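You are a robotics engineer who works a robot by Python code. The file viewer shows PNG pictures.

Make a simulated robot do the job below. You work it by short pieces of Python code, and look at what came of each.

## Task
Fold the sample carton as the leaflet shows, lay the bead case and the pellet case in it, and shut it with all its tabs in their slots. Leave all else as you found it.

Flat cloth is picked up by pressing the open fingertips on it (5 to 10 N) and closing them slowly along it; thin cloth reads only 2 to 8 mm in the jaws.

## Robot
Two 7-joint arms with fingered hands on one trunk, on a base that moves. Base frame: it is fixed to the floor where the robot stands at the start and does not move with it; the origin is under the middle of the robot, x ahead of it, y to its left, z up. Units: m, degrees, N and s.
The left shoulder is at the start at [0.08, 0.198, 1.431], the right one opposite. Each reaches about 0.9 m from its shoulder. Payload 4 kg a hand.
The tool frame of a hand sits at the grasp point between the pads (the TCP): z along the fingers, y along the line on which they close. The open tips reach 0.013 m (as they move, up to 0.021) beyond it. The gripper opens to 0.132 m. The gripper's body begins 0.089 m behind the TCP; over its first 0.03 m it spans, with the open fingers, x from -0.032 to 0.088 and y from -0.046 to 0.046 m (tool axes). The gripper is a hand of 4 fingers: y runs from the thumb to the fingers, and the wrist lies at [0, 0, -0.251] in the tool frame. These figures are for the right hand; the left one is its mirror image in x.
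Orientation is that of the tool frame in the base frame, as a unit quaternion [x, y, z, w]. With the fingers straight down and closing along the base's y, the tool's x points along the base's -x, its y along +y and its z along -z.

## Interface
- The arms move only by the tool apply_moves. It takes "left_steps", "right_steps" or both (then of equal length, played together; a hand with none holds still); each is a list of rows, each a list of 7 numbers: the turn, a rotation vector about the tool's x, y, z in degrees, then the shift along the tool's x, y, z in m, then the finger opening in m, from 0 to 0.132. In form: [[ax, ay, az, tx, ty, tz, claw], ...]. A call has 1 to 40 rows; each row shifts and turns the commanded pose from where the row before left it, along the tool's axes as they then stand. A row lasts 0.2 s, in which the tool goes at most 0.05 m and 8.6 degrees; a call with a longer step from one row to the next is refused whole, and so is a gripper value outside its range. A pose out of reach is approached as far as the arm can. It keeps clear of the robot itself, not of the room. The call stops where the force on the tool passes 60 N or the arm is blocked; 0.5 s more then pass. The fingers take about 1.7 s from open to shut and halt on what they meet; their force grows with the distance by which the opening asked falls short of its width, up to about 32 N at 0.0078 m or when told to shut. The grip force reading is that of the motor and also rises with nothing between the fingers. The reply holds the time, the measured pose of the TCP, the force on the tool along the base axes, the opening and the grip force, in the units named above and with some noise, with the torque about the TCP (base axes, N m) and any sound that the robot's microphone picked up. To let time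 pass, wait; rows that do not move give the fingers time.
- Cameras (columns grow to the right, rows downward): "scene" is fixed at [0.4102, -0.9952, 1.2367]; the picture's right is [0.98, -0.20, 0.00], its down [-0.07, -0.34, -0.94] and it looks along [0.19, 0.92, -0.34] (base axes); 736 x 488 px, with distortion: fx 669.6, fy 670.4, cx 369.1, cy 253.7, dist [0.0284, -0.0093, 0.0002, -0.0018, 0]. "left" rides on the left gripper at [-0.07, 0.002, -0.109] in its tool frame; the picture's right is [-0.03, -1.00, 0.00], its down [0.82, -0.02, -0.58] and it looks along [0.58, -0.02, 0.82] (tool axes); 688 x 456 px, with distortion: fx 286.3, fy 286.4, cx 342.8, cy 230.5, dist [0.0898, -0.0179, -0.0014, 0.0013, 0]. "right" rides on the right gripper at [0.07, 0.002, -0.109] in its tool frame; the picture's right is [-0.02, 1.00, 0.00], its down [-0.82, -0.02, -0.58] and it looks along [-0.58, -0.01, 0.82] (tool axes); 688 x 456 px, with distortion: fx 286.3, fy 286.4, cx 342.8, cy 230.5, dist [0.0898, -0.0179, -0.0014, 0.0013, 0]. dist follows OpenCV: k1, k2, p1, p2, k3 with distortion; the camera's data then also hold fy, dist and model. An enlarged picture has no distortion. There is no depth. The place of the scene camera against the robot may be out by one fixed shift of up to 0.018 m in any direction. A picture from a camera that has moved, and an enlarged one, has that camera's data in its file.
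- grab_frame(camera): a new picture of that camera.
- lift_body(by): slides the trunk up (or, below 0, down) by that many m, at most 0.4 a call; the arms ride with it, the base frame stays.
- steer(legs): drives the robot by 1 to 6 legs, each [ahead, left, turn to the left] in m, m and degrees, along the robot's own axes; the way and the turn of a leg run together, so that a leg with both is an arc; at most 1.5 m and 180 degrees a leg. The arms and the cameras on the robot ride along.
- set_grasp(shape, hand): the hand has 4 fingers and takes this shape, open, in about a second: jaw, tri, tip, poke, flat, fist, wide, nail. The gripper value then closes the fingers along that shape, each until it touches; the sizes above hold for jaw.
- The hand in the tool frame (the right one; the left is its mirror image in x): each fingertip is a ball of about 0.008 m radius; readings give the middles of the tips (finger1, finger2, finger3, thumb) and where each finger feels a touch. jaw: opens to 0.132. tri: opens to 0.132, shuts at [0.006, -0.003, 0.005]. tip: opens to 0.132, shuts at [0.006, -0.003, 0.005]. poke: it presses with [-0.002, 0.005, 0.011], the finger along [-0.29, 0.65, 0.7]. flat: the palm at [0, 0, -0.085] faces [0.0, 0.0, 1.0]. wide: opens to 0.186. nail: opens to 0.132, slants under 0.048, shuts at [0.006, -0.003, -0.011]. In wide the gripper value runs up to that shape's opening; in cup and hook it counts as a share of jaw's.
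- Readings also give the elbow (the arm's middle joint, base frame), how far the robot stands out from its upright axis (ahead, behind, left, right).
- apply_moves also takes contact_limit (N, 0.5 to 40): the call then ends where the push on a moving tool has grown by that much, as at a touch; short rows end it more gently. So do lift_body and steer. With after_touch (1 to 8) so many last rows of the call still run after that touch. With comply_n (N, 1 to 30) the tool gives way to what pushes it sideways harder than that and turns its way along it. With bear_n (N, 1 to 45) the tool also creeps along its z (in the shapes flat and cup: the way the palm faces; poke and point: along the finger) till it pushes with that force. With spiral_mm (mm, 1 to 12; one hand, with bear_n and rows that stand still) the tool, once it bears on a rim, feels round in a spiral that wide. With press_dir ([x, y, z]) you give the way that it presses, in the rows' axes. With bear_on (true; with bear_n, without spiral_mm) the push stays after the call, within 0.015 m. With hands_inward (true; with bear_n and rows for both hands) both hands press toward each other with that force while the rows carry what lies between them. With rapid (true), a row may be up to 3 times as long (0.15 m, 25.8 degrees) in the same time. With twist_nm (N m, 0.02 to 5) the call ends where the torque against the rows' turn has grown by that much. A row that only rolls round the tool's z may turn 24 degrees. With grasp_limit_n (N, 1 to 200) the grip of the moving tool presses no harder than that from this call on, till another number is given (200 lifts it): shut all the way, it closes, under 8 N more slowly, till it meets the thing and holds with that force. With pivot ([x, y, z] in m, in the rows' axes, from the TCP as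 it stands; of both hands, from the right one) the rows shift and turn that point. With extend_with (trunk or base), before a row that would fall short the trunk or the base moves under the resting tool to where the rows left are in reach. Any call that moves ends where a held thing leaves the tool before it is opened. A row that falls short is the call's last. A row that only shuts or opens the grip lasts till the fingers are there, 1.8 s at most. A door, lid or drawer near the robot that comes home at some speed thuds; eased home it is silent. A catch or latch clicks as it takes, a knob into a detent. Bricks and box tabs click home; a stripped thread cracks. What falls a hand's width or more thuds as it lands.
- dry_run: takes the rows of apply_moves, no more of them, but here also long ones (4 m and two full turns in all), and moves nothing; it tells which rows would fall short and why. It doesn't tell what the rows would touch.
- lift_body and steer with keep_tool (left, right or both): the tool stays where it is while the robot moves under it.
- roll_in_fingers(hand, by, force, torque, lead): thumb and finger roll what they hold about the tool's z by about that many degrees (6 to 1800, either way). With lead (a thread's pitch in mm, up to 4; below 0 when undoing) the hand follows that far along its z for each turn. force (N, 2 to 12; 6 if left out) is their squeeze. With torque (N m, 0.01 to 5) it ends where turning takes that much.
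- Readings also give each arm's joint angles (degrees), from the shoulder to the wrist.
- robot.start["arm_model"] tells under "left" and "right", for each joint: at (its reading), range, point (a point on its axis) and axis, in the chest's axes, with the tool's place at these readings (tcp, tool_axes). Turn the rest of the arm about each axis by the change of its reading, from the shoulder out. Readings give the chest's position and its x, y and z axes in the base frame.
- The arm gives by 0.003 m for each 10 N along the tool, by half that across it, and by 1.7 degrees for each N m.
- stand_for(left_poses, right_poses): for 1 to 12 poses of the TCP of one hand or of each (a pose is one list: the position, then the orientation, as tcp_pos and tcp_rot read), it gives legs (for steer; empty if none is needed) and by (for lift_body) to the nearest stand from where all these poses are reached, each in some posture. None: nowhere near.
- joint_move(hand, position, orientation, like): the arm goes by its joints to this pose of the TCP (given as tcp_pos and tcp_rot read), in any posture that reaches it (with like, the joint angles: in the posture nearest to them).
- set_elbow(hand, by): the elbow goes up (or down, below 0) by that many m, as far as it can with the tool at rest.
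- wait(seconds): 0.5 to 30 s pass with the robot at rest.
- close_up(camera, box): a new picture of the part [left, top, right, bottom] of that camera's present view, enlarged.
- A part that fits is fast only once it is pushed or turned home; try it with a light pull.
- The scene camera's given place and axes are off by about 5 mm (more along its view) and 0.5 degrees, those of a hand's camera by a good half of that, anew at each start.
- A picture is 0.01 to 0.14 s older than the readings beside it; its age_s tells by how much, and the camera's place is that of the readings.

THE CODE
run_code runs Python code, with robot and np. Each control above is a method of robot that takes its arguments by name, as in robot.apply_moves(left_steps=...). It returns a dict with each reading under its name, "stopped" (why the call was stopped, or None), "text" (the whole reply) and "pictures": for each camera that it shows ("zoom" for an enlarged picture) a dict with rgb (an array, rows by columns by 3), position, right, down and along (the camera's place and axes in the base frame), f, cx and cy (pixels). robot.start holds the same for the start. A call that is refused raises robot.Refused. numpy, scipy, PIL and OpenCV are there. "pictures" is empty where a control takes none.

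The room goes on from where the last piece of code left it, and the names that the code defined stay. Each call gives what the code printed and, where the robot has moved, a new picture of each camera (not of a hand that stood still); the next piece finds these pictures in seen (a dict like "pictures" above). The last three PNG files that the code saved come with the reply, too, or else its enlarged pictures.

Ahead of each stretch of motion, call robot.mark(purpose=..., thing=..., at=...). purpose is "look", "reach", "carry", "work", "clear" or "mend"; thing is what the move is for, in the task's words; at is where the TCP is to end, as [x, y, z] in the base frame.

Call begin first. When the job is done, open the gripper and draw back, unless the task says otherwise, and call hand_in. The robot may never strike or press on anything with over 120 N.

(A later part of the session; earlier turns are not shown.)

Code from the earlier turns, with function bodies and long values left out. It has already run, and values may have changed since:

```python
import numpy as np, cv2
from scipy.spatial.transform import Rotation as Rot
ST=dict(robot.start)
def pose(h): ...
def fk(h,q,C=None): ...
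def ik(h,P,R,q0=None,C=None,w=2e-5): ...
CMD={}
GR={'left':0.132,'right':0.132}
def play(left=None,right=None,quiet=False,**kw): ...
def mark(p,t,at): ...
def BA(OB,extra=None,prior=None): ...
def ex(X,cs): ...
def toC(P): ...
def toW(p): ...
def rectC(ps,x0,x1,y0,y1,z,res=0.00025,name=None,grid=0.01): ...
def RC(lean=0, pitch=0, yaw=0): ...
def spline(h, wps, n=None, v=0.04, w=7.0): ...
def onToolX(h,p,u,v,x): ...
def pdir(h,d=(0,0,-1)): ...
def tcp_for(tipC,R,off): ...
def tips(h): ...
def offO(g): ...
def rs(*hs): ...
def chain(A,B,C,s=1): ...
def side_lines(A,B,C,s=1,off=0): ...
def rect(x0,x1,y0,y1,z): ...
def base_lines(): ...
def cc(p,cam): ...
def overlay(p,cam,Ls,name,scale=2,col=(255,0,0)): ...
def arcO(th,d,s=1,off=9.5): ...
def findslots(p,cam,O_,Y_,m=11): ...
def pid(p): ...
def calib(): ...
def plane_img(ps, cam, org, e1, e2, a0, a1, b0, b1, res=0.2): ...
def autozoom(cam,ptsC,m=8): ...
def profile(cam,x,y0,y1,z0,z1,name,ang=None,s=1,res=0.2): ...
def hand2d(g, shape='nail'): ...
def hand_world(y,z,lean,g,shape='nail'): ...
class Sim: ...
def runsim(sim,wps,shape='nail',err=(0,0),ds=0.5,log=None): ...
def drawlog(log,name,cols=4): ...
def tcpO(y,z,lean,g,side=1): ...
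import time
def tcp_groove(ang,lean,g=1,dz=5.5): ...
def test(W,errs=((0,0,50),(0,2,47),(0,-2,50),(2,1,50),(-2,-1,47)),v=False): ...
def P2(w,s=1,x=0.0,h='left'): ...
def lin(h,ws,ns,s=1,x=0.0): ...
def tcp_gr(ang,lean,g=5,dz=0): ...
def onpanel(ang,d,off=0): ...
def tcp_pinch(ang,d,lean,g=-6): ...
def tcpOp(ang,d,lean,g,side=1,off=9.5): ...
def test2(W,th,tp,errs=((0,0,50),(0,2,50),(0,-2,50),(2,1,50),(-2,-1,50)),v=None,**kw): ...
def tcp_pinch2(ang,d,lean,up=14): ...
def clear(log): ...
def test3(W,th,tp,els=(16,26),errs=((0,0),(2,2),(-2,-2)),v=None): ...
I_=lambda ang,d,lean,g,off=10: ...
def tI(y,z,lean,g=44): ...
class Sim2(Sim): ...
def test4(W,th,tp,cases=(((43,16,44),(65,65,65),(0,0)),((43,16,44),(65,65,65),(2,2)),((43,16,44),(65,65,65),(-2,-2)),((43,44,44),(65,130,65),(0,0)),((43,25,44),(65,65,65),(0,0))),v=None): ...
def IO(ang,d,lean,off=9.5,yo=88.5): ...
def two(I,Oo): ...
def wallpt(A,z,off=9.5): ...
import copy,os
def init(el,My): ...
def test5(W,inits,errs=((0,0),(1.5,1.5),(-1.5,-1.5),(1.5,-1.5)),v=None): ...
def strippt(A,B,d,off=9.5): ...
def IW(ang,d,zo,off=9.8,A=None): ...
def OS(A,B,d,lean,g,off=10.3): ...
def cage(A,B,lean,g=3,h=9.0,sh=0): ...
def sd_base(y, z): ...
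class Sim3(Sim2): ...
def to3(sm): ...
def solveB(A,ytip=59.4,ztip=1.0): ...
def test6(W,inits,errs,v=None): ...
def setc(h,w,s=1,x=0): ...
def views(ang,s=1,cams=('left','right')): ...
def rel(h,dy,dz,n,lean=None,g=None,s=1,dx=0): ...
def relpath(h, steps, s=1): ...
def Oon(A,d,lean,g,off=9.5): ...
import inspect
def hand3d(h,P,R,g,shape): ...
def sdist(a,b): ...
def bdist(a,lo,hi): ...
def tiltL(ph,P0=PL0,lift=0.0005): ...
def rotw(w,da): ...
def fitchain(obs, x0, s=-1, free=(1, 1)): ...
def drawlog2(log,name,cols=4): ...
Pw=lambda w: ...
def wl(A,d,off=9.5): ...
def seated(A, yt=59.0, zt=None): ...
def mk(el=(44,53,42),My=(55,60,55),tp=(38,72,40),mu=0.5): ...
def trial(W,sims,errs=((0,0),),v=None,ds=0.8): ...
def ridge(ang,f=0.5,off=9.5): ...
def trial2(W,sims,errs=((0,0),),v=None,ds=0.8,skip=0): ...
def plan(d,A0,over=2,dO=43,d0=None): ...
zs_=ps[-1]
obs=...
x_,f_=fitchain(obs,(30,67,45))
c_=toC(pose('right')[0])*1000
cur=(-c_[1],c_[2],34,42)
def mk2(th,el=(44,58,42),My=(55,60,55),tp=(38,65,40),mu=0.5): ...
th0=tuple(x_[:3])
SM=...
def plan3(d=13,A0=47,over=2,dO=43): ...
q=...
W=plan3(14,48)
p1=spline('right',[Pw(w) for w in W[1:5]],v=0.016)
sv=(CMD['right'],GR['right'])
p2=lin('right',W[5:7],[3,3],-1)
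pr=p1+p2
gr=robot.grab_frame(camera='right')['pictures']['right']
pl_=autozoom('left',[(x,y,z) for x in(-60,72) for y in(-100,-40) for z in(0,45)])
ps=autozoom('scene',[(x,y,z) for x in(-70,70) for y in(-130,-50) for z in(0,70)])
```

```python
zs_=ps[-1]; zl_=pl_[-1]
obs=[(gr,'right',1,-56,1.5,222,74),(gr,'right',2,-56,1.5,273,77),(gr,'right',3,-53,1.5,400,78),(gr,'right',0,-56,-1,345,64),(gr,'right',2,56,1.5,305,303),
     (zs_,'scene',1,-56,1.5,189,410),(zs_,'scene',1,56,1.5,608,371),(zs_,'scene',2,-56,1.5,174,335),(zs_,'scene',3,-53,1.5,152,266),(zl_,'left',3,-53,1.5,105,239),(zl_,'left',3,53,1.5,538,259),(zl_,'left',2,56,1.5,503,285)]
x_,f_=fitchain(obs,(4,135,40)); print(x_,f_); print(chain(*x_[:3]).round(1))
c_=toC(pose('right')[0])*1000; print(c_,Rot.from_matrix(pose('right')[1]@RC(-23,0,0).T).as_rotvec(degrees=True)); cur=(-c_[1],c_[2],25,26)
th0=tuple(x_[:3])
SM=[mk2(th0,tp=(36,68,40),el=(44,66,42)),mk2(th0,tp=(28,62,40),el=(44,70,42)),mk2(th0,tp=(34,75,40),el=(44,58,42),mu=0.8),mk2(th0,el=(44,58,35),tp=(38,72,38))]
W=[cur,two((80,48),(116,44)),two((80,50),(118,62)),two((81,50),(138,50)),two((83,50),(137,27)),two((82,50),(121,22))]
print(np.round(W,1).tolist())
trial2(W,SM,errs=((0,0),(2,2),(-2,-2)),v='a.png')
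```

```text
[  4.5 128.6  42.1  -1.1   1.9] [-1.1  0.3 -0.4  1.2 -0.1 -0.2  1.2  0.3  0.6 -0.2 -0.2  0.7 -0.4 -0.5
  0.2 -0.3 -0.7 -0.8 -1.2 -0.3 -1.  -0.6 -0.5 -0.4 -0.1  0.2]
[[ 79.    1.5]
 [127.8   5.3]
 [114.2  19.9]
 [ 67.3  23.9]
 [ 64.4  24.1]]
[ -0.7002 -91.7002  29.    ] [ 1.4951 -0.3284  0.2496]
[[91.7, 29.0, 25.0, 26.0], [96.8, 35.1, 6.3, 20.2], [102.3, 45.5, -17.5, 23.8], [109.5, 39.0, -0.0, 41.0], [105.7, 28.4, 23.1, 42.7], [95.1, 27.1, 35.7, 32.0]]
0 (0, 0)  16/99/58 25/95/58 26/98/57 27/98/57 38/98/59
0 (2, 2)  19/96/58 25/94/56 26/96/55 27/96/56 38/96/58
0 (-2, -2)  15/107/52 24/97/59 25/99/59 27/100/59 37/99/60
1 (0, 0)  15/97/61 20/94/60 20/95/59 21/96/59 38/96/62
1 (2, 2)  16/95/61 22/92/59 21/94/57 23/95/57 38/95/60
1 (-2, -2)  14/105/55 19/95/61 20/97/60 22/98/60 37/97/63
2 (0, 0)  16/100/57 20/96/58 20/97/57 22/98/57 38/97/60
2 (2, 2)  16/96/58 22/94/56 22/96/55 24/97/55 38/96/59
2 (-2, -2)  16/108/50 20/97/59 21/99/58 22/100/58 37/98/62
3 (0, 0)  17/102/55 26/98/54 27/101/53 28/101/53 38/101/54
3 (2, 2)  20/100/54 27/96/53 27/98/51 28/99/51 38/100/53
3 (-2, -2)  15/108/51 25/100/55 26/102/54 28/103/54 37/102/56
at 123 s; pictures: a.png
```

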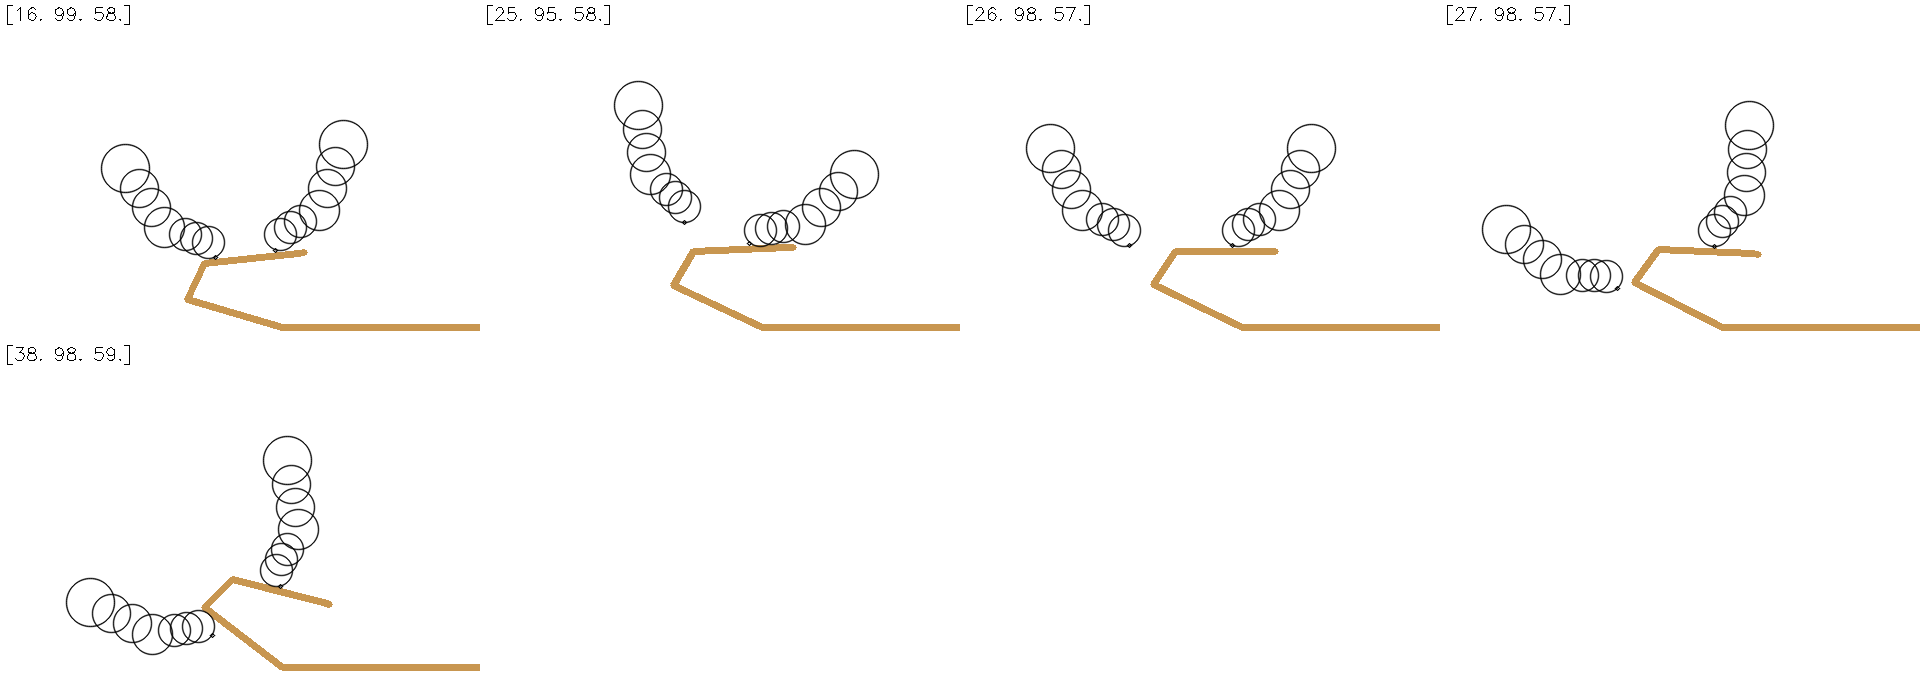

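```python
W=[cur,two((88,44),(116,34)),two((88,46),(116,49)),two((82,53),(116,62)),two((78,56),(130,50)),two((79,56),(131,27)),two((80,54),(120,23))]
print(np.round(W,1).tolist())
def tailplan(d0,d,A0,over=2,dO=43):
    W=[two(onpanel((A0-2,104,62),d0,9.5),wl(A0-2,dO+1)),two(onpanel((A0,113,62),d0,9.5),wl(A0,dO))]
    for i,A in enumerate((A0,A0+5,A0+10,A0+15)):
        s_=seated(A); W.append(two(onpanel(s_,d+i*1.2,9.5-over),wl(A,dO)))
    return W
for d0,d,A0 in[(22,22,56),(22,20,52)]:
    T_=tailplan(d0,d,A0); print(np.round(T_,1).tolist())
    trial2(W+T_,SM,errs=((0,0),(2,2),(-2,-2)),v='a.png' if A0==56 else None,skip=2)
```

```text
[[91.7, 29.0, 25.0, 26.0], [98.3, 28.6, 19.7, 13.7], [103.2, 36.6, -6.1, 12.2], [101.8, 46.9, -14.8, 19.2], [102.7, 42.1, 6.6, 36.3], [99.6, 31.9, 29.1, 43.5], [93.3, 29.8, 37.8, 34.6]]
[[87.0, 25.9, 12.5, 31.4], [87.5, 22.4, 3.8, 29.5], [90.3, 19.4, -4.0, 26.9], [88.2, 20.5, -8.3, 27.5], [86.2, 21.4, -12.6, 27.9], [84.0, 22.1, -17.0, 28.2]]
0 (0, 0)  27/93/55 35/93/52 38/94/52 39/94/55 54/108/56 56/115/59(55,6.9|1) 54/123/58(59,1.1|9) 59/119/62(59,0.8|9) 64/115/66(59,0.5|8) 70/110/71(60,0.3|8)
0 (2, 2)  28/90/55 36/91/51 39/92/50 40/92/54 53/107/57 55/116/59(55,7.0|1) 54/124/57(59,1.1|11) 58/121/60(59,0.7|11) 63/116/64(59,0.4|11) 68/112/69(59,0.2|11)
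0 (-2, -2)  26/95/57 35/95/53 38/96/53 39/96/56 55/109/57 57/114/60(55,6.8|1) 55/122/58(59,1.1|8) 61/118/63(59,0.8|7) 66/113/68(59,0.6|6) 72/108/73(60,0.4|4)
1 (0, 0)  23/92/57 32/92/53 35/93/53 39/92/58 54/107/58 56/114/60(55,7.0|1) 54/123/58(59,1.2|9) 59/119/62(59,0.8|9) 64/115/66(59,0.6|8) 69/110/71(60,0.3|8)
1 (2, 2)  25/90/55 33/90/52 35/91/52 40/90/56 53/105/60 55/115/60(55,7.1|1) 54/124/57(59,1.1|11) 58/120/61(59,0.7|11) 63/116/65(59,0.5|11) 68/112/69(60,0.2|11)
1 (-2, -2)  24/94/58 33/95/54 36/95/54 39/93/59 54/108/58 57/114/61(55,6.9|1) 55/122/59(59,1.2|8) 61/118/63(59,0.8|7) 66/113/68(59,0.6|6) 72/108/73(60,0.4|5)
2 (0, 0)  25/94/54 34/94/50 37/95/50 39/94/55 54/108/56 56/116/57(54,6.7|1) 54/124/57(59,1.0|9) 59/120/61(59,0.7|9) 64/115/65(59,0.3|11) 70/111/70(59,0.1|11)
2 (2, 2)  25/91/54 33/92/49 36/93/49 40/92/54 53/107/57 55/117/57(54,6.9|1) 54/124/56(59,1.0|11) 58/121/60(59,0.6|12) 63/117/64(59,0.3|14) 68/113/68(59,0.1|14)
2 (-2, -2)  26/96/55 35/97/51 38/97/51 39/96/55 55/110/55 57/116/58(54,6.5|1) 55/123/57(59,1.0|8) 61/118/62(59,0.6|9) 66/113/67(59,0.5|7) 72/109/72(59,0.2|8)
3 (0, 0)  27/96/51 36/96/48 39/96/48 39/97/51 54/111/52 56/118/55(54,6.6|1) 54/125/56(59,0.9|10) 59/120/60(59,0.6|12) 64/116/65(59,0.3|12) 69/111/70(59,0.1|11)
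3 (2, 2)  31/93/50 39/94/46 42/94/46 41/97/47 53/111/52 55/118/55(54,6.8|1) 54/126/55(59,0.8|12) 58/122/59(59,0.5|15) 63/117/63(59,0.3|14) 68/113/67(59,0.1|14)
3 (-2, -2)  27/98/53 36/98/50 39/98/49 39/99/51 55/111/53 57/117/56(54,6.4|1) 55/123/57(59,1.0|8) 61/118/62(59,0.7|9) 66/113/67(59,0.5|7) 72/109/72(59,0.2|7)
[[88.7, 25.3, 16.5, 31.4], [88.9, 21.7, 7.8, 29.5], [91.9, 18.7, 0.6, 25.8], [89.9, 20.0, -3.7, 26.4], [87.9, 21.1, -8.1, 27.0], [85.7, 22.0, -12.4, 27.4]]
0 (0, 0)  27/93/55 35/93/52 38/94/52 39/94/55 50/108/56 52/115/59(55,8.5|1) 50/123/59(60,2.2|10) 55/122/59(59,1.1|8) 60/118/63(59,0.7|8) 65/114/67(59,0.5|8)
0 (2, 2)  28/90/55 36/91/51 39/92/50 40/92/54 50/106/58 51/115/59(55,8.8|1) 50/123/59(60,2.1|11) 55/123/57(59,1.0|10) 59/120/61(59,0.6|10) 64/116/65(59,0.4|10)
0 (-2, -2)  26/95/57 35/95/53 38/96/53 39/96/56 50/109/57 52/115/60(55,8.3|1) 50/122/60(60,2.2|9) 56/121/60(59,1.1|7) 62/116/65(59,0.8|6) 67/112/69(60,0.6|6)
1 (0, 0)  23/92/57 32/92/53 35/93/53 39/92/58 50/107/59 52/114/60(55,8.7|1) 50/122/60(60,2.4|10) 55/122/59(59,1.1|8) 60/118/63(59,0.8|8) 65/114/67(59,0.5|8)
1 (2, 2)  25/90/55 33/90/52 35/91/52 40/90/56 50/105/60 51/114/60(55,8.9|1) 50/123/59(60,2.1|11) 55/123/58(59,1.1|10) 59/119/61(59,0.7|10) 64/115/66(59,0.4|10)
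1 (-2, -2)  24/94/58 33/95/54 36/95/54 39/93/59 50/108/58 52/114/61(55,8.5|1) 50/121/61(60,2.5|9) 56/121/60(59,1.2|7) 62/116/65(59,0.8|6) 67/112/70(60,0.6|6)
2 (0, 0)  25/94/54 34/94/50 37/95/50 39/94/55 50/108/57 52/116/57(55,8.4|1) 50/124/58(60,2.0|10) 55/122/59(59,1.0|8) 60/118/63(59,0.7|8) 66/114/67(59,0.5|8)
2 (2, 2)  25/91/54 33/92/49 36/93/49 40/92/54 50/106/58 51/116/57(55,8.7|1) 50/123/58(60,2.1|11) 55/123/58(59,1.0|10) 59/120/61(59,0.6|11) 64/116/66(59,0.3|11)
2 (-2, -2)  26/96/55 35/97/51 38/97/51 39/96/55 50/110/55 52/116/58(55,8.1|1) 51/123/59(60,2.0|9) 56/121/60(59,1.1|7) 62/116/65(59,0.9|7) 67/112/70(60,0.6|7)
3 (0, 0)  27/96/51 36/96/48 39/96/48 39/97/51 50/111/52 52/118/55(54,8.3|1) 50/125/56(59,1.6|9) 55/123/58(59,0.9|8) 60/118/62(59,0.7|8) 65/114/67(59,0.4|8)
3 (2, 2)  31/93/50 39/94/46 42/94/46 41/97/47 50/111/52 51/118/55(54,8.7|1) 50/126/56(59,1.6|10) 55/124/57(59,0.8|11) 59/120/61(59,0.6|11) 64/116/65(59,0.3|12)
3 (-2, -2)  27/98/53 36/98/50 39/98/49 39/99/51 50/111/53 52/117/56(54,8.0|1) 51/125/57(59,1.6|8) 56/122/59(59,1.0|7) 62/117/64(59,0.8|6) 67/112/69(59,0.5|5)
at 123 s; pictures: a.png
```

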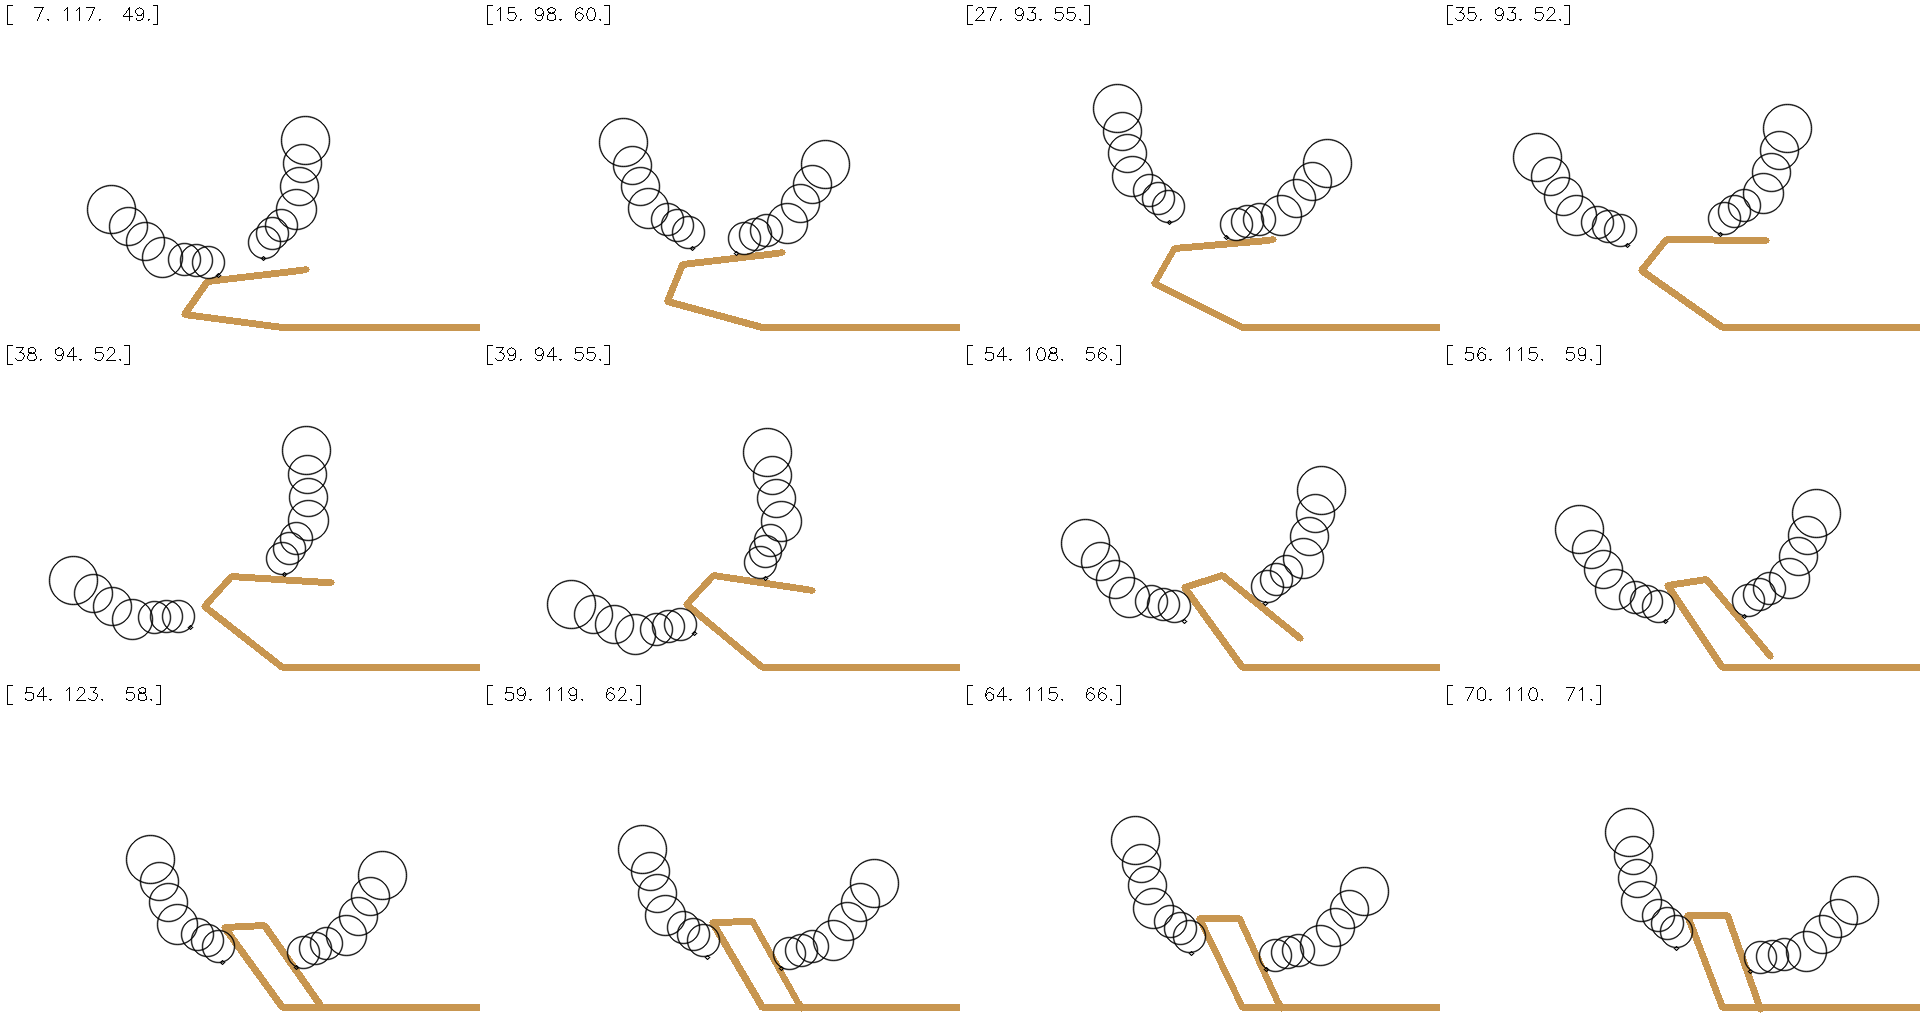

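```python
rs('right')
pr=lin('right',[W[1],W[2],two((83,53),(116,59)),W[4]],[3,4,3,4],-1)
mark('mend','right side wall of the carton',pr[-1][0])
r=play(right=pr)
print(tips('right').round(1))
def look3(ang):
    global gr,zl_,zs_
    gr=robot.grab_frame(camera='right')['pictures']['right']
    overlay(gr,'right',base_lines()+side_lines(*ang,-1),'a.png',scale=2)
    zl_=autozoom('left',[(x,y,z) for x in(-60,72) for y in(-100,-40) for z in(0,45)])[-1]; overlay(zl_,'left',base_lines()+side_lines(*ang,-1),'b.png',scale=1)
    zs_=autozoom('scene',[(x,y,z) for x in(-70,70) for y in(-130,-50) for z in(0,70)])[-1]; overlay(zs_,'scene',side_lines(*ang,-1),'c.png',scale=1)
look3((35,93,52))
```

```text
t 127.5 stopped: None
right [0.599  0.0062 0.9001] err [ 1.6 -0.8 -2. ] [-0.   0.2 -0.2] F [0.5, 0.6, -0.3] T [0.03, -0.02, 0.02] w 0.0368 gf 0.1 q [-24.0, -8.8, 55.6, 46.1, 42.0, -110.4, -33.0]
  > left_still pressing with: 20
  > left_touch: [[-0.0229, 0.068, 0.0131], -, -, [-0.0219, -0.0676, 0.0114]]
  > right_touch: [-, [-0.0196, 0.0262, -0.0033], -, -]
  > right joints allow a turn about the tool's z of: [210.0, -140.0]
[[ -16.3  -78.6   54.5]
 [  19.8  -79.    54.6]
 [  19.3 -130.6   48. ]
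 [ -16.  -131.1   48. ]]
at 127 s; pictures: scene, right, a.png, b.png, c.png
```

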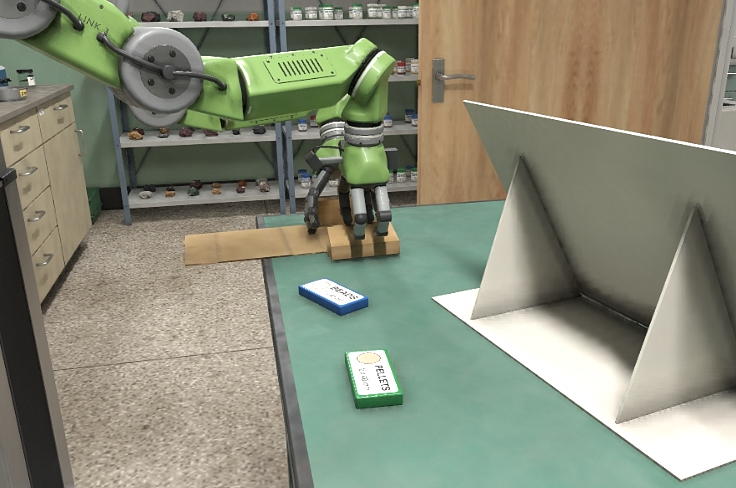

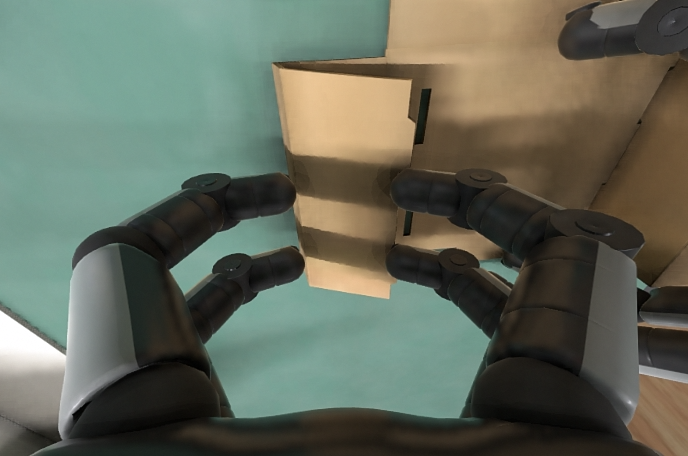

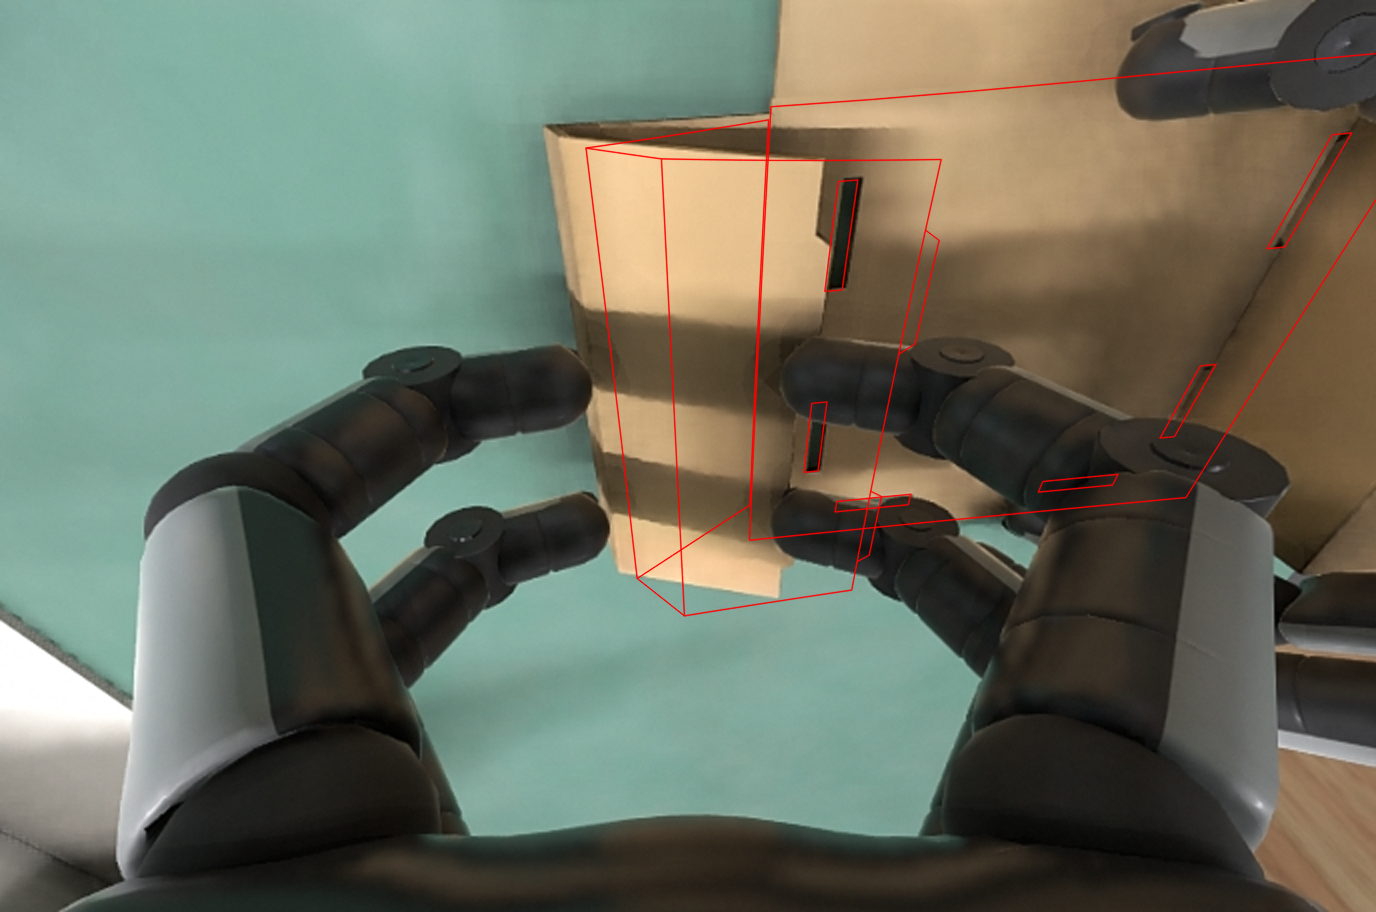

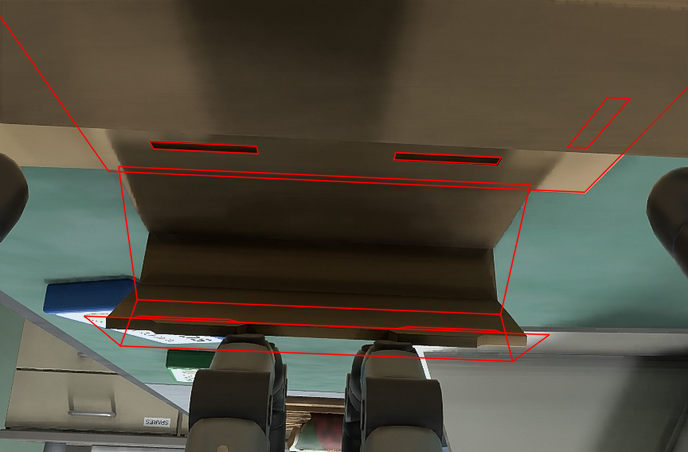

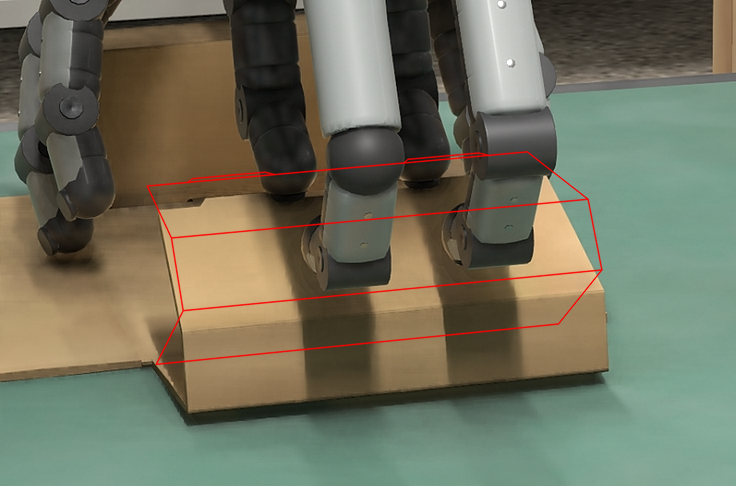

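```python
import textwrap
src=textwrap.dedent(inspect.getsource(Sim3.step))
src=src.replace("+15*np.sum((th-s.th)**2)","+5*np.sum((th-s.th)**2)+0.5*np.sum(s.ks*(th-s.tr)**2)")
src=src.replace("s.con={","s.tr=np.maximum(s.tr,s.fr*th-s.b0); s.tr=np.minimum(s.tr,th+s.back); s.con={")
ns=dict(globals()); exec(src,ns)
class Sim4(Sim3): step=ns['step']
def mk4(th,rest,kind,mu=0.5):
    s=Sim4(th,th,el=(2,2,2),My=(15,15,15)); s.kc=6; s.mu=mu; s.th=np.radians(np.array(th,float)); s.tp=s.th.copy()
    tau,k={1:(15,0.46),2:(20,0.31),3:(3,1.0)}[kind]
    s.Mv=np.full(3,float(tau)); s.kv=s.Mv/np.radians(1.5); s.ks=np.full(3,k*57.3); band=tau/k
    s.tr=np.radians(np.array(rest,float)-band); s.fr=0.5; s.b0=np.radians(band); s.back=np.radians(0 if kind==3 else 100)
    s.tr=np.minimum(s.tr,s.th+s.back); return s
obs=[(gr,'right',1,-56,1.5,272,63),(gr,'right',2,-56,1.5,281,68),(gr,'right',3,-53,1.5,412,80),(gr,'right',0,-56,-1,385,58),(gr,'right',2,56,1.5,309,286),(gr,'right',3,53,1.5,389,298),
     (zs_,'scene',1,-56,1.5,188,411),(zs_,'scene',1,56,1.5,608,371),(zs_,'scene',2,-56,1.5,185,331),(zs_,'scene',2,56,1.5,604,291),(zs_,'scene',3,-53,1.5,160,208),(zl_,'left',3,-53,1.5,106,328),(zl_,'left',3,53,1.5,527,348)]
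x_,f_=fitchain(obs,(4,98,50)); print(x_,f_); print(chain(*x_[:3]).round(1))
# check against the last three moves
A1=[(57.4,41.7,12,42),(60.5,57,14.3,42),(80,67,21,42),(101,59.3,34,42)]
A2=[(100.9,59.3,34.0,42.0),(101,74,35,42),(114,72,41,42),(112.6,54.5,53.6,36.2),(104.5,44.1,54.7,36.2),(91.8,33.4,38.6,31.2),(91.7,29,25,26)]
A3=[(91.7,29,25,26),W[1],W[2],two((83,53),(116,59)),(103.4,40,6.6,36.5)]
for kind in(1,2,3):
    trial2(A1,[mk4((39,125,40),(40,60,40),kind)]); trial2(A2,[mk4((28.5,64,47),(40,60,40),kind)]); trial2(A3,[mk4((4.5,128,42),(40,62,40),kind)]); print()
```

```text
[ 4.9 98.9 52.6 -0.9  0.7] [-0.6  0.2 -0.6  1.2 -0.6  0.7  0.8 -0.7  0.9 -1.3  0.5 -0.6  0.5  0.7
  0.1 -0.2 -0.5 -0.5 -0.3 -0.9 -0.5 -0.2 -0.6  0.4 -0.9 -0.3 -0.1  0.1]
[[ 79.    1.5]
 [127.8   5.7]
 [123.1  25.1]
 [ 80.   43.9]
 [ 77.2  45.1]]
0 (0, 0)  37/92/39 30/69/39 29/59/38
0 (0, 0)  28/60/40 28/60/40 28/61/41 32/71/43 46/98/43 49/105/60
0 (0, 0)  4/116/41 5/112/42 6/108/42 6/108/42

0 (0, 0)  37/92/39 30/70/39 29/59/38
0 (0, 0)  27/60/40 27/60/40 28/61/41 28/75/41 18/140/40(59,9.3|18) 22/139/40(59,8.2|16)
0 (0, 0)  4/116/41 4/113/42 4/109/41 5/109/41

0 (0, 0)  37/84/52 28/67/45 8/67/45
0 (0, 0)  28/60/40 28/60/40 29/60/40 35/69/45 46/90/56 50/99/69
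0 (0, 0)  -6/97/67 -5/94/66 7/90/62 14/91/61
at 127 s; pictures: none, as the robot has not moved
```

```python
def mk5(th,rest,tau,e,back,mu=0.5,load=(0,0,0)):
    s=Sim4(th,th,el=(2,2,2),My=(15,15,15)); s.kc=6; s.mu=mu; s.th=np.radians(np.array(th,float))
    k=(60-2*tau)/65
    s.Mv=np.full(3,float(tau)); s.kv=s.Mv/np.radians(e); s.ks=np.full(3,k*57.3); band=tau/k
    s.tr=np.radians(np.array(rest,float)-band); s.fr=0.5; s.b0=np.radians(band); s.back=np.radians(back)
    s.tr=np.minimum(s.tr,s.th+s.back)
    # friction anchors: load=+1 folding, -1 unfolding, 0 balanced against the spring
    M=np.array([l*tau if l else np.clip(-s.ks[i]*(s.th[i]-s.tr[i]),-tau,tau) for i,l in enumerate(load)])
    s.tp=s.th-M/s.kv; return s
def fin(W,s,ds=1.0):
    s=copy.deepcopy(s); s.c=hand_world(*W[0]); return np.array(runsim(s,W,ds=ds)[-1][0]),s
out=[]
t0=time.time()
for tau in(6,10,14,19):
  for e in(2,10):
    for back in(-6,5,100):
        a1,s1=fin(A1,mk5((39,125,40),(40,60,40),tau,e,back,load=(0,1,0)))
        a3,s3=fin(A3,mk5((4.5,128,42),(40,61,40),tau,e,back,load=(-1,1,0)))
        er=np.r_[a1-[28.5,64,47.6],a3-[4.9,99,52.6]]; out.append((np.abs(er).sum(),tau,e,back,a1.tolist(),a3.tolist()))
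for o in sorted(out)[:12]: print(o)
print(time.time()-t0)
```

```text
(np.float64(20.800000000000004), 10, 10, -6, [29.0, 59.0, 39.0], [10.0, 99.0, 51.0])
(np.float64(25.6), 10, 2, -6, [29.0, 59.0, 39.0], [4.0, 104.0, 47.0])
(np.float64(25.800000000000004), 14, 10, -6, [29.0, 59.0, 39.0], [11.0, 101.0, 49.0])
(np.float64(27.800000000000004), 10, 10, 5, [29.0, 59.0, 39.0], [16.0, 98.0, 51.0])
(np.float64(29.6), 6, 2, 5, [29.0, 59.0, 39.0], [16.0, 96.0, 54.0])
(np.float64(29.6), 6, 10, 5, [29.0, 59.0, 39.0], [16.0, 96.0, 54.0])
(np.float64(29.800000000000004), 14, 10, 5, [29.0, 59.0, 39.0], [16.0, 100.0, 49.0])
(np.float64(29.800000000000004), 19, 10, -6, [29.0, 59.0, 39.0], [10.0, 103.0, 46.0])
(np.float64(29.800000000000004), 19, 10, 5, [29.0, 59.0, 39.0], [10.0, 103.0, 46.0])
(np.float64(29.800000000000004), 19, 10, 100, [29.0, 59.0, 39.0], [10.0, 103.0, 46.0])
(np.float64(30.800000000000004), 14, 2, -6, [29.0, 59.0, 39.0], [6.0, 106.0, 44.0])
(np.float64(31.800000000000004), 14, 10, 100, [29.0, 59.0, 39.0], [17.0, 100.0, 48.0])
54.62731170654297
at 127 s; pictures: none, as the robot has not moved
```

```python
th0=(4.9,98.9,52.6)
MODS=[(10,5,-6,0.5),(14,2,-6,0.5),(6,5,-4,0.7),(19,10,5,0.5),(10,5,-6,0.3)]
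def models(th,rest,load): return [mk5(th,rest,a,b,c,mu,load) for a,b,c,mu in MODS]
SM=models(th0,(40,61,40),(0,-1,1))
c_=toC(pose('right')[0])*1000; cur=(-c_[1],c_[2],6.6,36.5); print(cur)
W1=[cur,tI(90,74,18,36.5),tI(112,87,28,36.5),tI(138,86,36,36.5),tI(147,68,40,36.5),tI(145,54,42,36.5)]
W2_=[tI(128,62,44,36.5),tI(110,69,47,36.5),two((92,72),(126,32)),two((78,66),(115,29))]
print(np.round(W1+W2_,1).tolist()); print([round(float((hand_world(*w)[:,1]-hand_world(*w)[:,2]).min())) for w in W1+W2_])
T_=tailplan(20,20,55); print(np.round(T_,1).tolist())
trial2(W1+W2_+T_,SM,errs=((0,0),(2,-2)),v='a.png',ds=1.0,skip=2)
```

```text
(np.float64(103.64760886199207), np.float64(40.100000000000016), 6.6, 36.5)
[[103.6, 40.1, 6.6, 36.5], [111.6, 55.4, 18.0, 36.5], [130.0, 65.0, 28.0, 36.5], [152.8, 61.7, 36.0, 36.5], [160.0, 42.7, 40.0, 36.5], [157.1, 28.3, 42.0, 36.5], [139.2, 35.9, 44.0, 36.5], [119.9, 42.3, 47.0, 36.5], [100.6, 44.9, 49.6, 36.5], [88.7, 39.7, 45.0, 36.3]]
[39, 50, 51, 41, 18, 2, 8, 12, 12, 11]
[[87.9, 26.5, 15.5, 30.2], [88.1, 23.0, 6.9, 28.4], [90.8, 19.8, -1.2, 25.8], [88.7, 21.0, -5.5, 26.3], [86.6, 22.0, -9.9, 26.8], [84.4, 22.7, -14.2, 27.2]]
0 (0, 0)  5/61/40 5/61/40 5/61/40 9/64/42 20/70/45 28/119/40 12/138/40 -1/120/44 -1/116/55 -11/114/65 -7/97/63 -2/97/62 4/98/62
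0 (2, -2)  5/61/40 5/61/40 5/61/40 7/64/42 20/70/45 29/79/42 9/137/40 -4/119/47 -6/115/59 -19/114/68 -16/101/61 -14/101/61 -13/100/61
1 (0, 0)  5/61/40 5/61/40 5/61/40 9/64/42 23/69/43 39/72/43 49/83/43 53/112/50 55/121/50(52,7.4|1) 53/126/53(58,1.0|10) 58/122/57(58,0.6|14) 63/118/62(58,0.4|13) 68/113/67(59,0.2|12)
1 (2, -2)  5/61/40 5/61/40 5/61/40 7/64/42 21/70/43 36/75/43 46/86/43 49/115/50 51/124/51(55,6.0|1) 51/128/51(58,1.4|16) 54/127/52(58,0.5|20) 59/123/57(58,0.3|19) 64/118/62(59,0.1|18)
2 (0, 0)  5/61/40 5/61/40 5/61/40 9/64/42 20/70/45 33/76/42 49/80/47 53/108/57 55/114/60(55,7.7|1) 53/124/57(59,1.2|8) 58/120/61(59,0.8|8) 63/116/65(59,0.6|7) 68/111/71(60,0.5|7)
2 (2, -2)  5/61/40 5/61/40 5/61/40 8/64/42 21/70/45 35/72/48 46/83/48 49/110/58 51/116/62(57,6.5|1) 51/125/56(59,1.7|17) 56/124/56(58,0.9|16) 59/123/57(58,0.2|20) 64/118/62(59,0.0|19)
3 (0, 0)  5/61/34 5/61/34 5/62/35 10/67/37 18/73/41 26/116/34 12/138/34 4/126/38 4/127/42 5/128/48 11/129/46 14/129/46 15/129/46
3 (2, -2)  5/61/34 5/61/34 5/62/34 10/66/37 18/73/41 29/79/41 16/147/34(59,6.0|7) 4/131/36 3/131/39 4/133/44 9/134/42 12/133/43 12/134/43
4 (0, 0)  5/61/40 5/61/40 5/61/40 8/64/42 16/71/46 39/72/43 49/80/47 53/109/55 55/114/60(55,7.8|1) 53/124/57(59,1.3|8) 58/120/61(59,0.9|8) 63/115/66(59,0.7|8) 68/111/70(60,0.5|7)
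4 (2, -2)  5/61/40 5/61/40 5/61/40 7/64/42 16/71/46 22/111/40 -9/114/45 -11/114/46 -12/115/46 -13/114/46 -11/113/46 -11/112/46 -10/111/46
at 127 s; pictures: a.png
```

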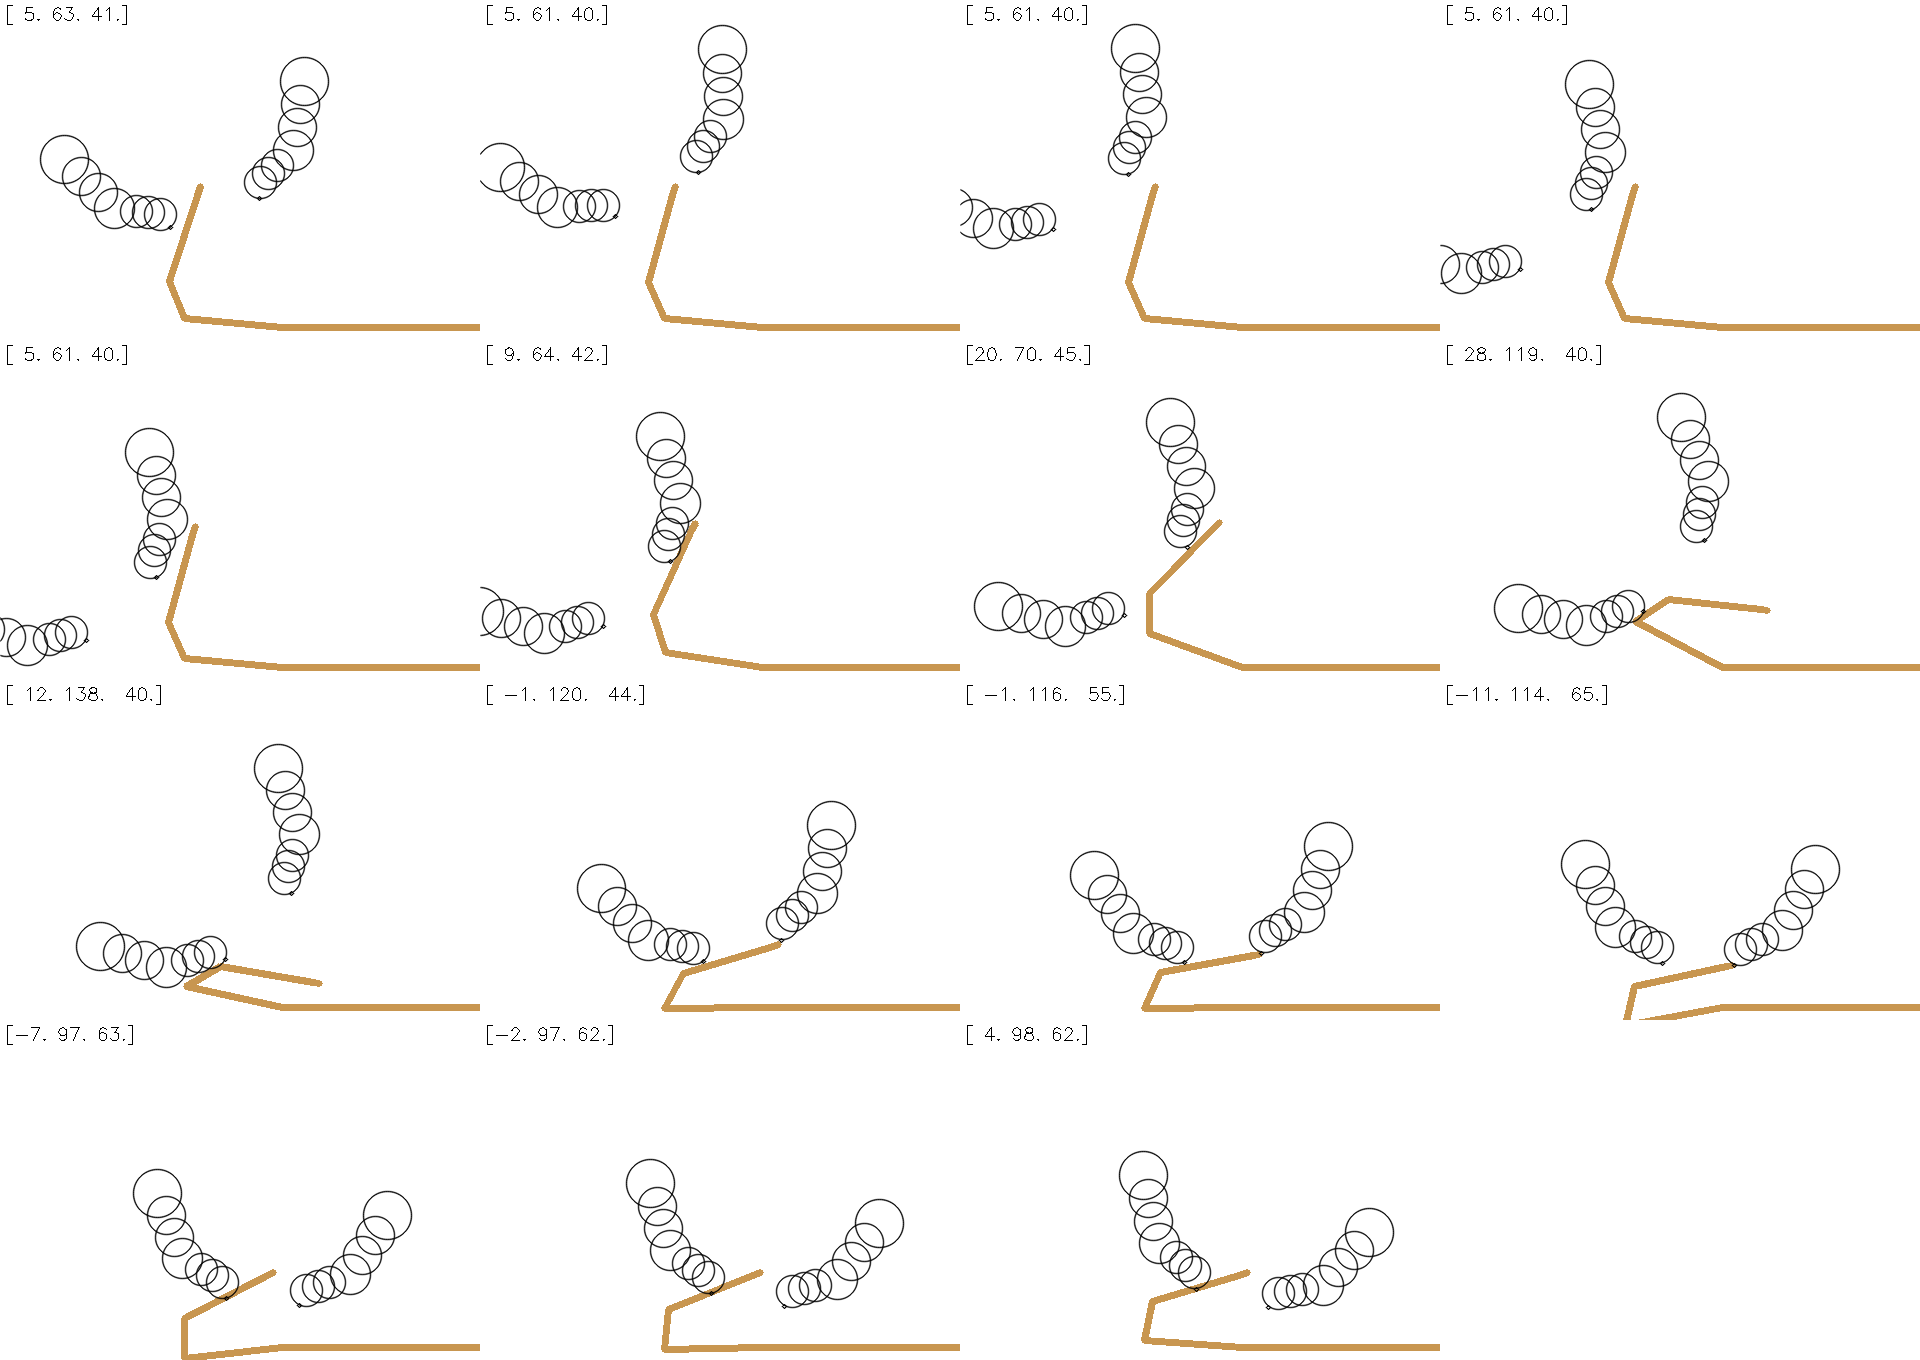

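```python
G=43
W1=[cur,tI(90,74,16,G),tI(112,87,22,G),tI(138,85,26,G),tI(146,70,28,G),tI(143,56,28,G)]
W2_=[tI(126,62,28,G),tI(108,70,28,G),tI(88,75,28,G),tI(70,73,30,G),two((66,69),(111,33))]
print(np.round(W1+W2_,1).tolist()); print([round(float((hand_world(*w)[:,1]-hand_world(*w)[:,2]).min())) for w in W1+W2_])
def tail2(d0,d,A0,over=2,dO=42):
    W=[two(onpanel((A0,90,60),d0,9.5),wl(A0,dO)),two(onpanel((A0,106,64),d0,9.5),wl(A0,dO))]
    for i,A in enumerate((A0,A0+5,A0+10)):
        s_=seated(A); W.append(two(onpanel(s_,d+i*1.2,9.5-over),wl(A,dO)))
    return W
T_=tail2(24,22,60); print(np.round(T_,1).tolist())
trial2(W1+W2_+T_,SM,errs=((0,0),(2,-2),(-2,2)),v='a.png',ds=1.0,skip=5)
```

```text
[[103.6, 40.1, 6.6, 36.5], [115.3, 55.3, 16.0, 43.0], [135.2, 65.8, 22.0, 43.0], [159.7, 62.2, 26.0, 43.0], [166.9, 46.4, 28.0, 43.0], [163.9, 32.4, 28.0, 43.0], [146.9, 38.4, 28.0, 43.0], [128.9, 46.4, 28.0, 43.0], [108.9, 51.4, 28.0, 43.0], [90.0, 48.7, 30.0, 43.0], [81.6, 42.4, 38.7, 41.6]]
[39, 50, 56, 49, 31, 17, 23, 31, 36, 31, 18]
[[80.7, 31.3, 19.7, 34.5], [84.0, 23.8, 4.1, 31.0], [88.2, 20.2, -5.3, 26.2], [86.2, 21.1, -9.7, 26.7], [84.1, 21.8, -14.0, 27.1]]
0 (0, 0)  10/67/45 19/69/45 25/75/47 27/100/40 4/119/43 3/119/46 -1/118/46 -4/117/46 -1/116/45 0/114/46
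0 (2, -2)  11/67/44 19/69/45 25/75/47 27/98/40 1/119/43 -1/120/46 -4/119/46 -7/117/45 -4/117/45 -3/115/45
0 (-2, 2)  9/67/44 17/70/46 21/76/48 17/94/45 4/113/48 4/114/51 0/113/51 -2/113/50 1/112/49 3/111/49
1 (0, 0)  17/64/42 31/65/42 44/68/42 45/77/43 57/77/43 60/93/56 60/111/57(50,9.9|1) 58/119/62(59,1.1|8) 63/116/66(59,0.6|7) 68/111/70(60,0.4|7)
1 (2, -2)  17/64/42 30/65/42 45/69/42 44/79/43 53/81/43 56/96/58 56/114/58(53,8.7|1) 55/121/60(59,1.6|17) 61/120/60(58,0.7|17) 66/116/64(58,0.2|17)
1 (-2, 2)  17/65/43 30/65/42 43/67/42 44/80/40 26/145/37(59,3.3|5) 12/126/38 8/125/38 -5/124/51 -3/111/49 -2/110/49
2 (0, 0)  11/67/44 19/69/45 29/73/47 34/97/40 21/142/40(59,5.7|3) 22/144/39(60,3.7|3) 4/121/46 -1/111/68 0/108/60 2/108/58
2 (2, -2)  12/67/44 19/69/45 30/73/46 34/93/40 19/142/40(60,5.8|4) 17/143/40(60,5.2|3) -2/119/48 -7/116/48 -3/116/47 -2/115/47
2 (-2, 2)  9/67/44 19/70/45 28/73/47 33/98/40 24/140/40(59,6.1|2) 25/143/39(59,3.4|3) 8/121/46 6/110/65 6/109/59 9/109/56
3 (0, 0)  6/71/42 15/74/42 25/77/44 34/95/34 11/129/35 8/125/40 4/123/43 -10/121/57 -5/123/54 -1/110/42
3 (2, -2)  5/72/43 15/74/42 26/77/44 35/89/36 16/139/34 7/129/38 2/124/47 -19/122/60 -14/125/57 -8/119/46
3 (-2, 2)  8/70/41 17/73/42 24/77/44 33/98/34 9/123/36 10/123/41 6/122/41 -4/120/54 1/122/52 4/116/41
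4 (0, 0)  7/67/45 16/70/46 19/77/48 12/93/45 -2/111/50 -4/111/54 -8/110/54 -10/109/53 -8/108/53 -7/108/53
4 (2, -2)  11/67/45 16/70/46 19/78/48 11/94/45 -5/111/50 -9/111/54 -12/110/53 -14/109/53 -12/109/53 -11/108/53
4 (-2, 2)  9/67/44 16/70/47 19/77/48 13/91/46 0/110/50 0/110/54 -3/110/54 -6/109/54 -3/108/53 -2/107/53
at 127 s; pictures: a.png
```

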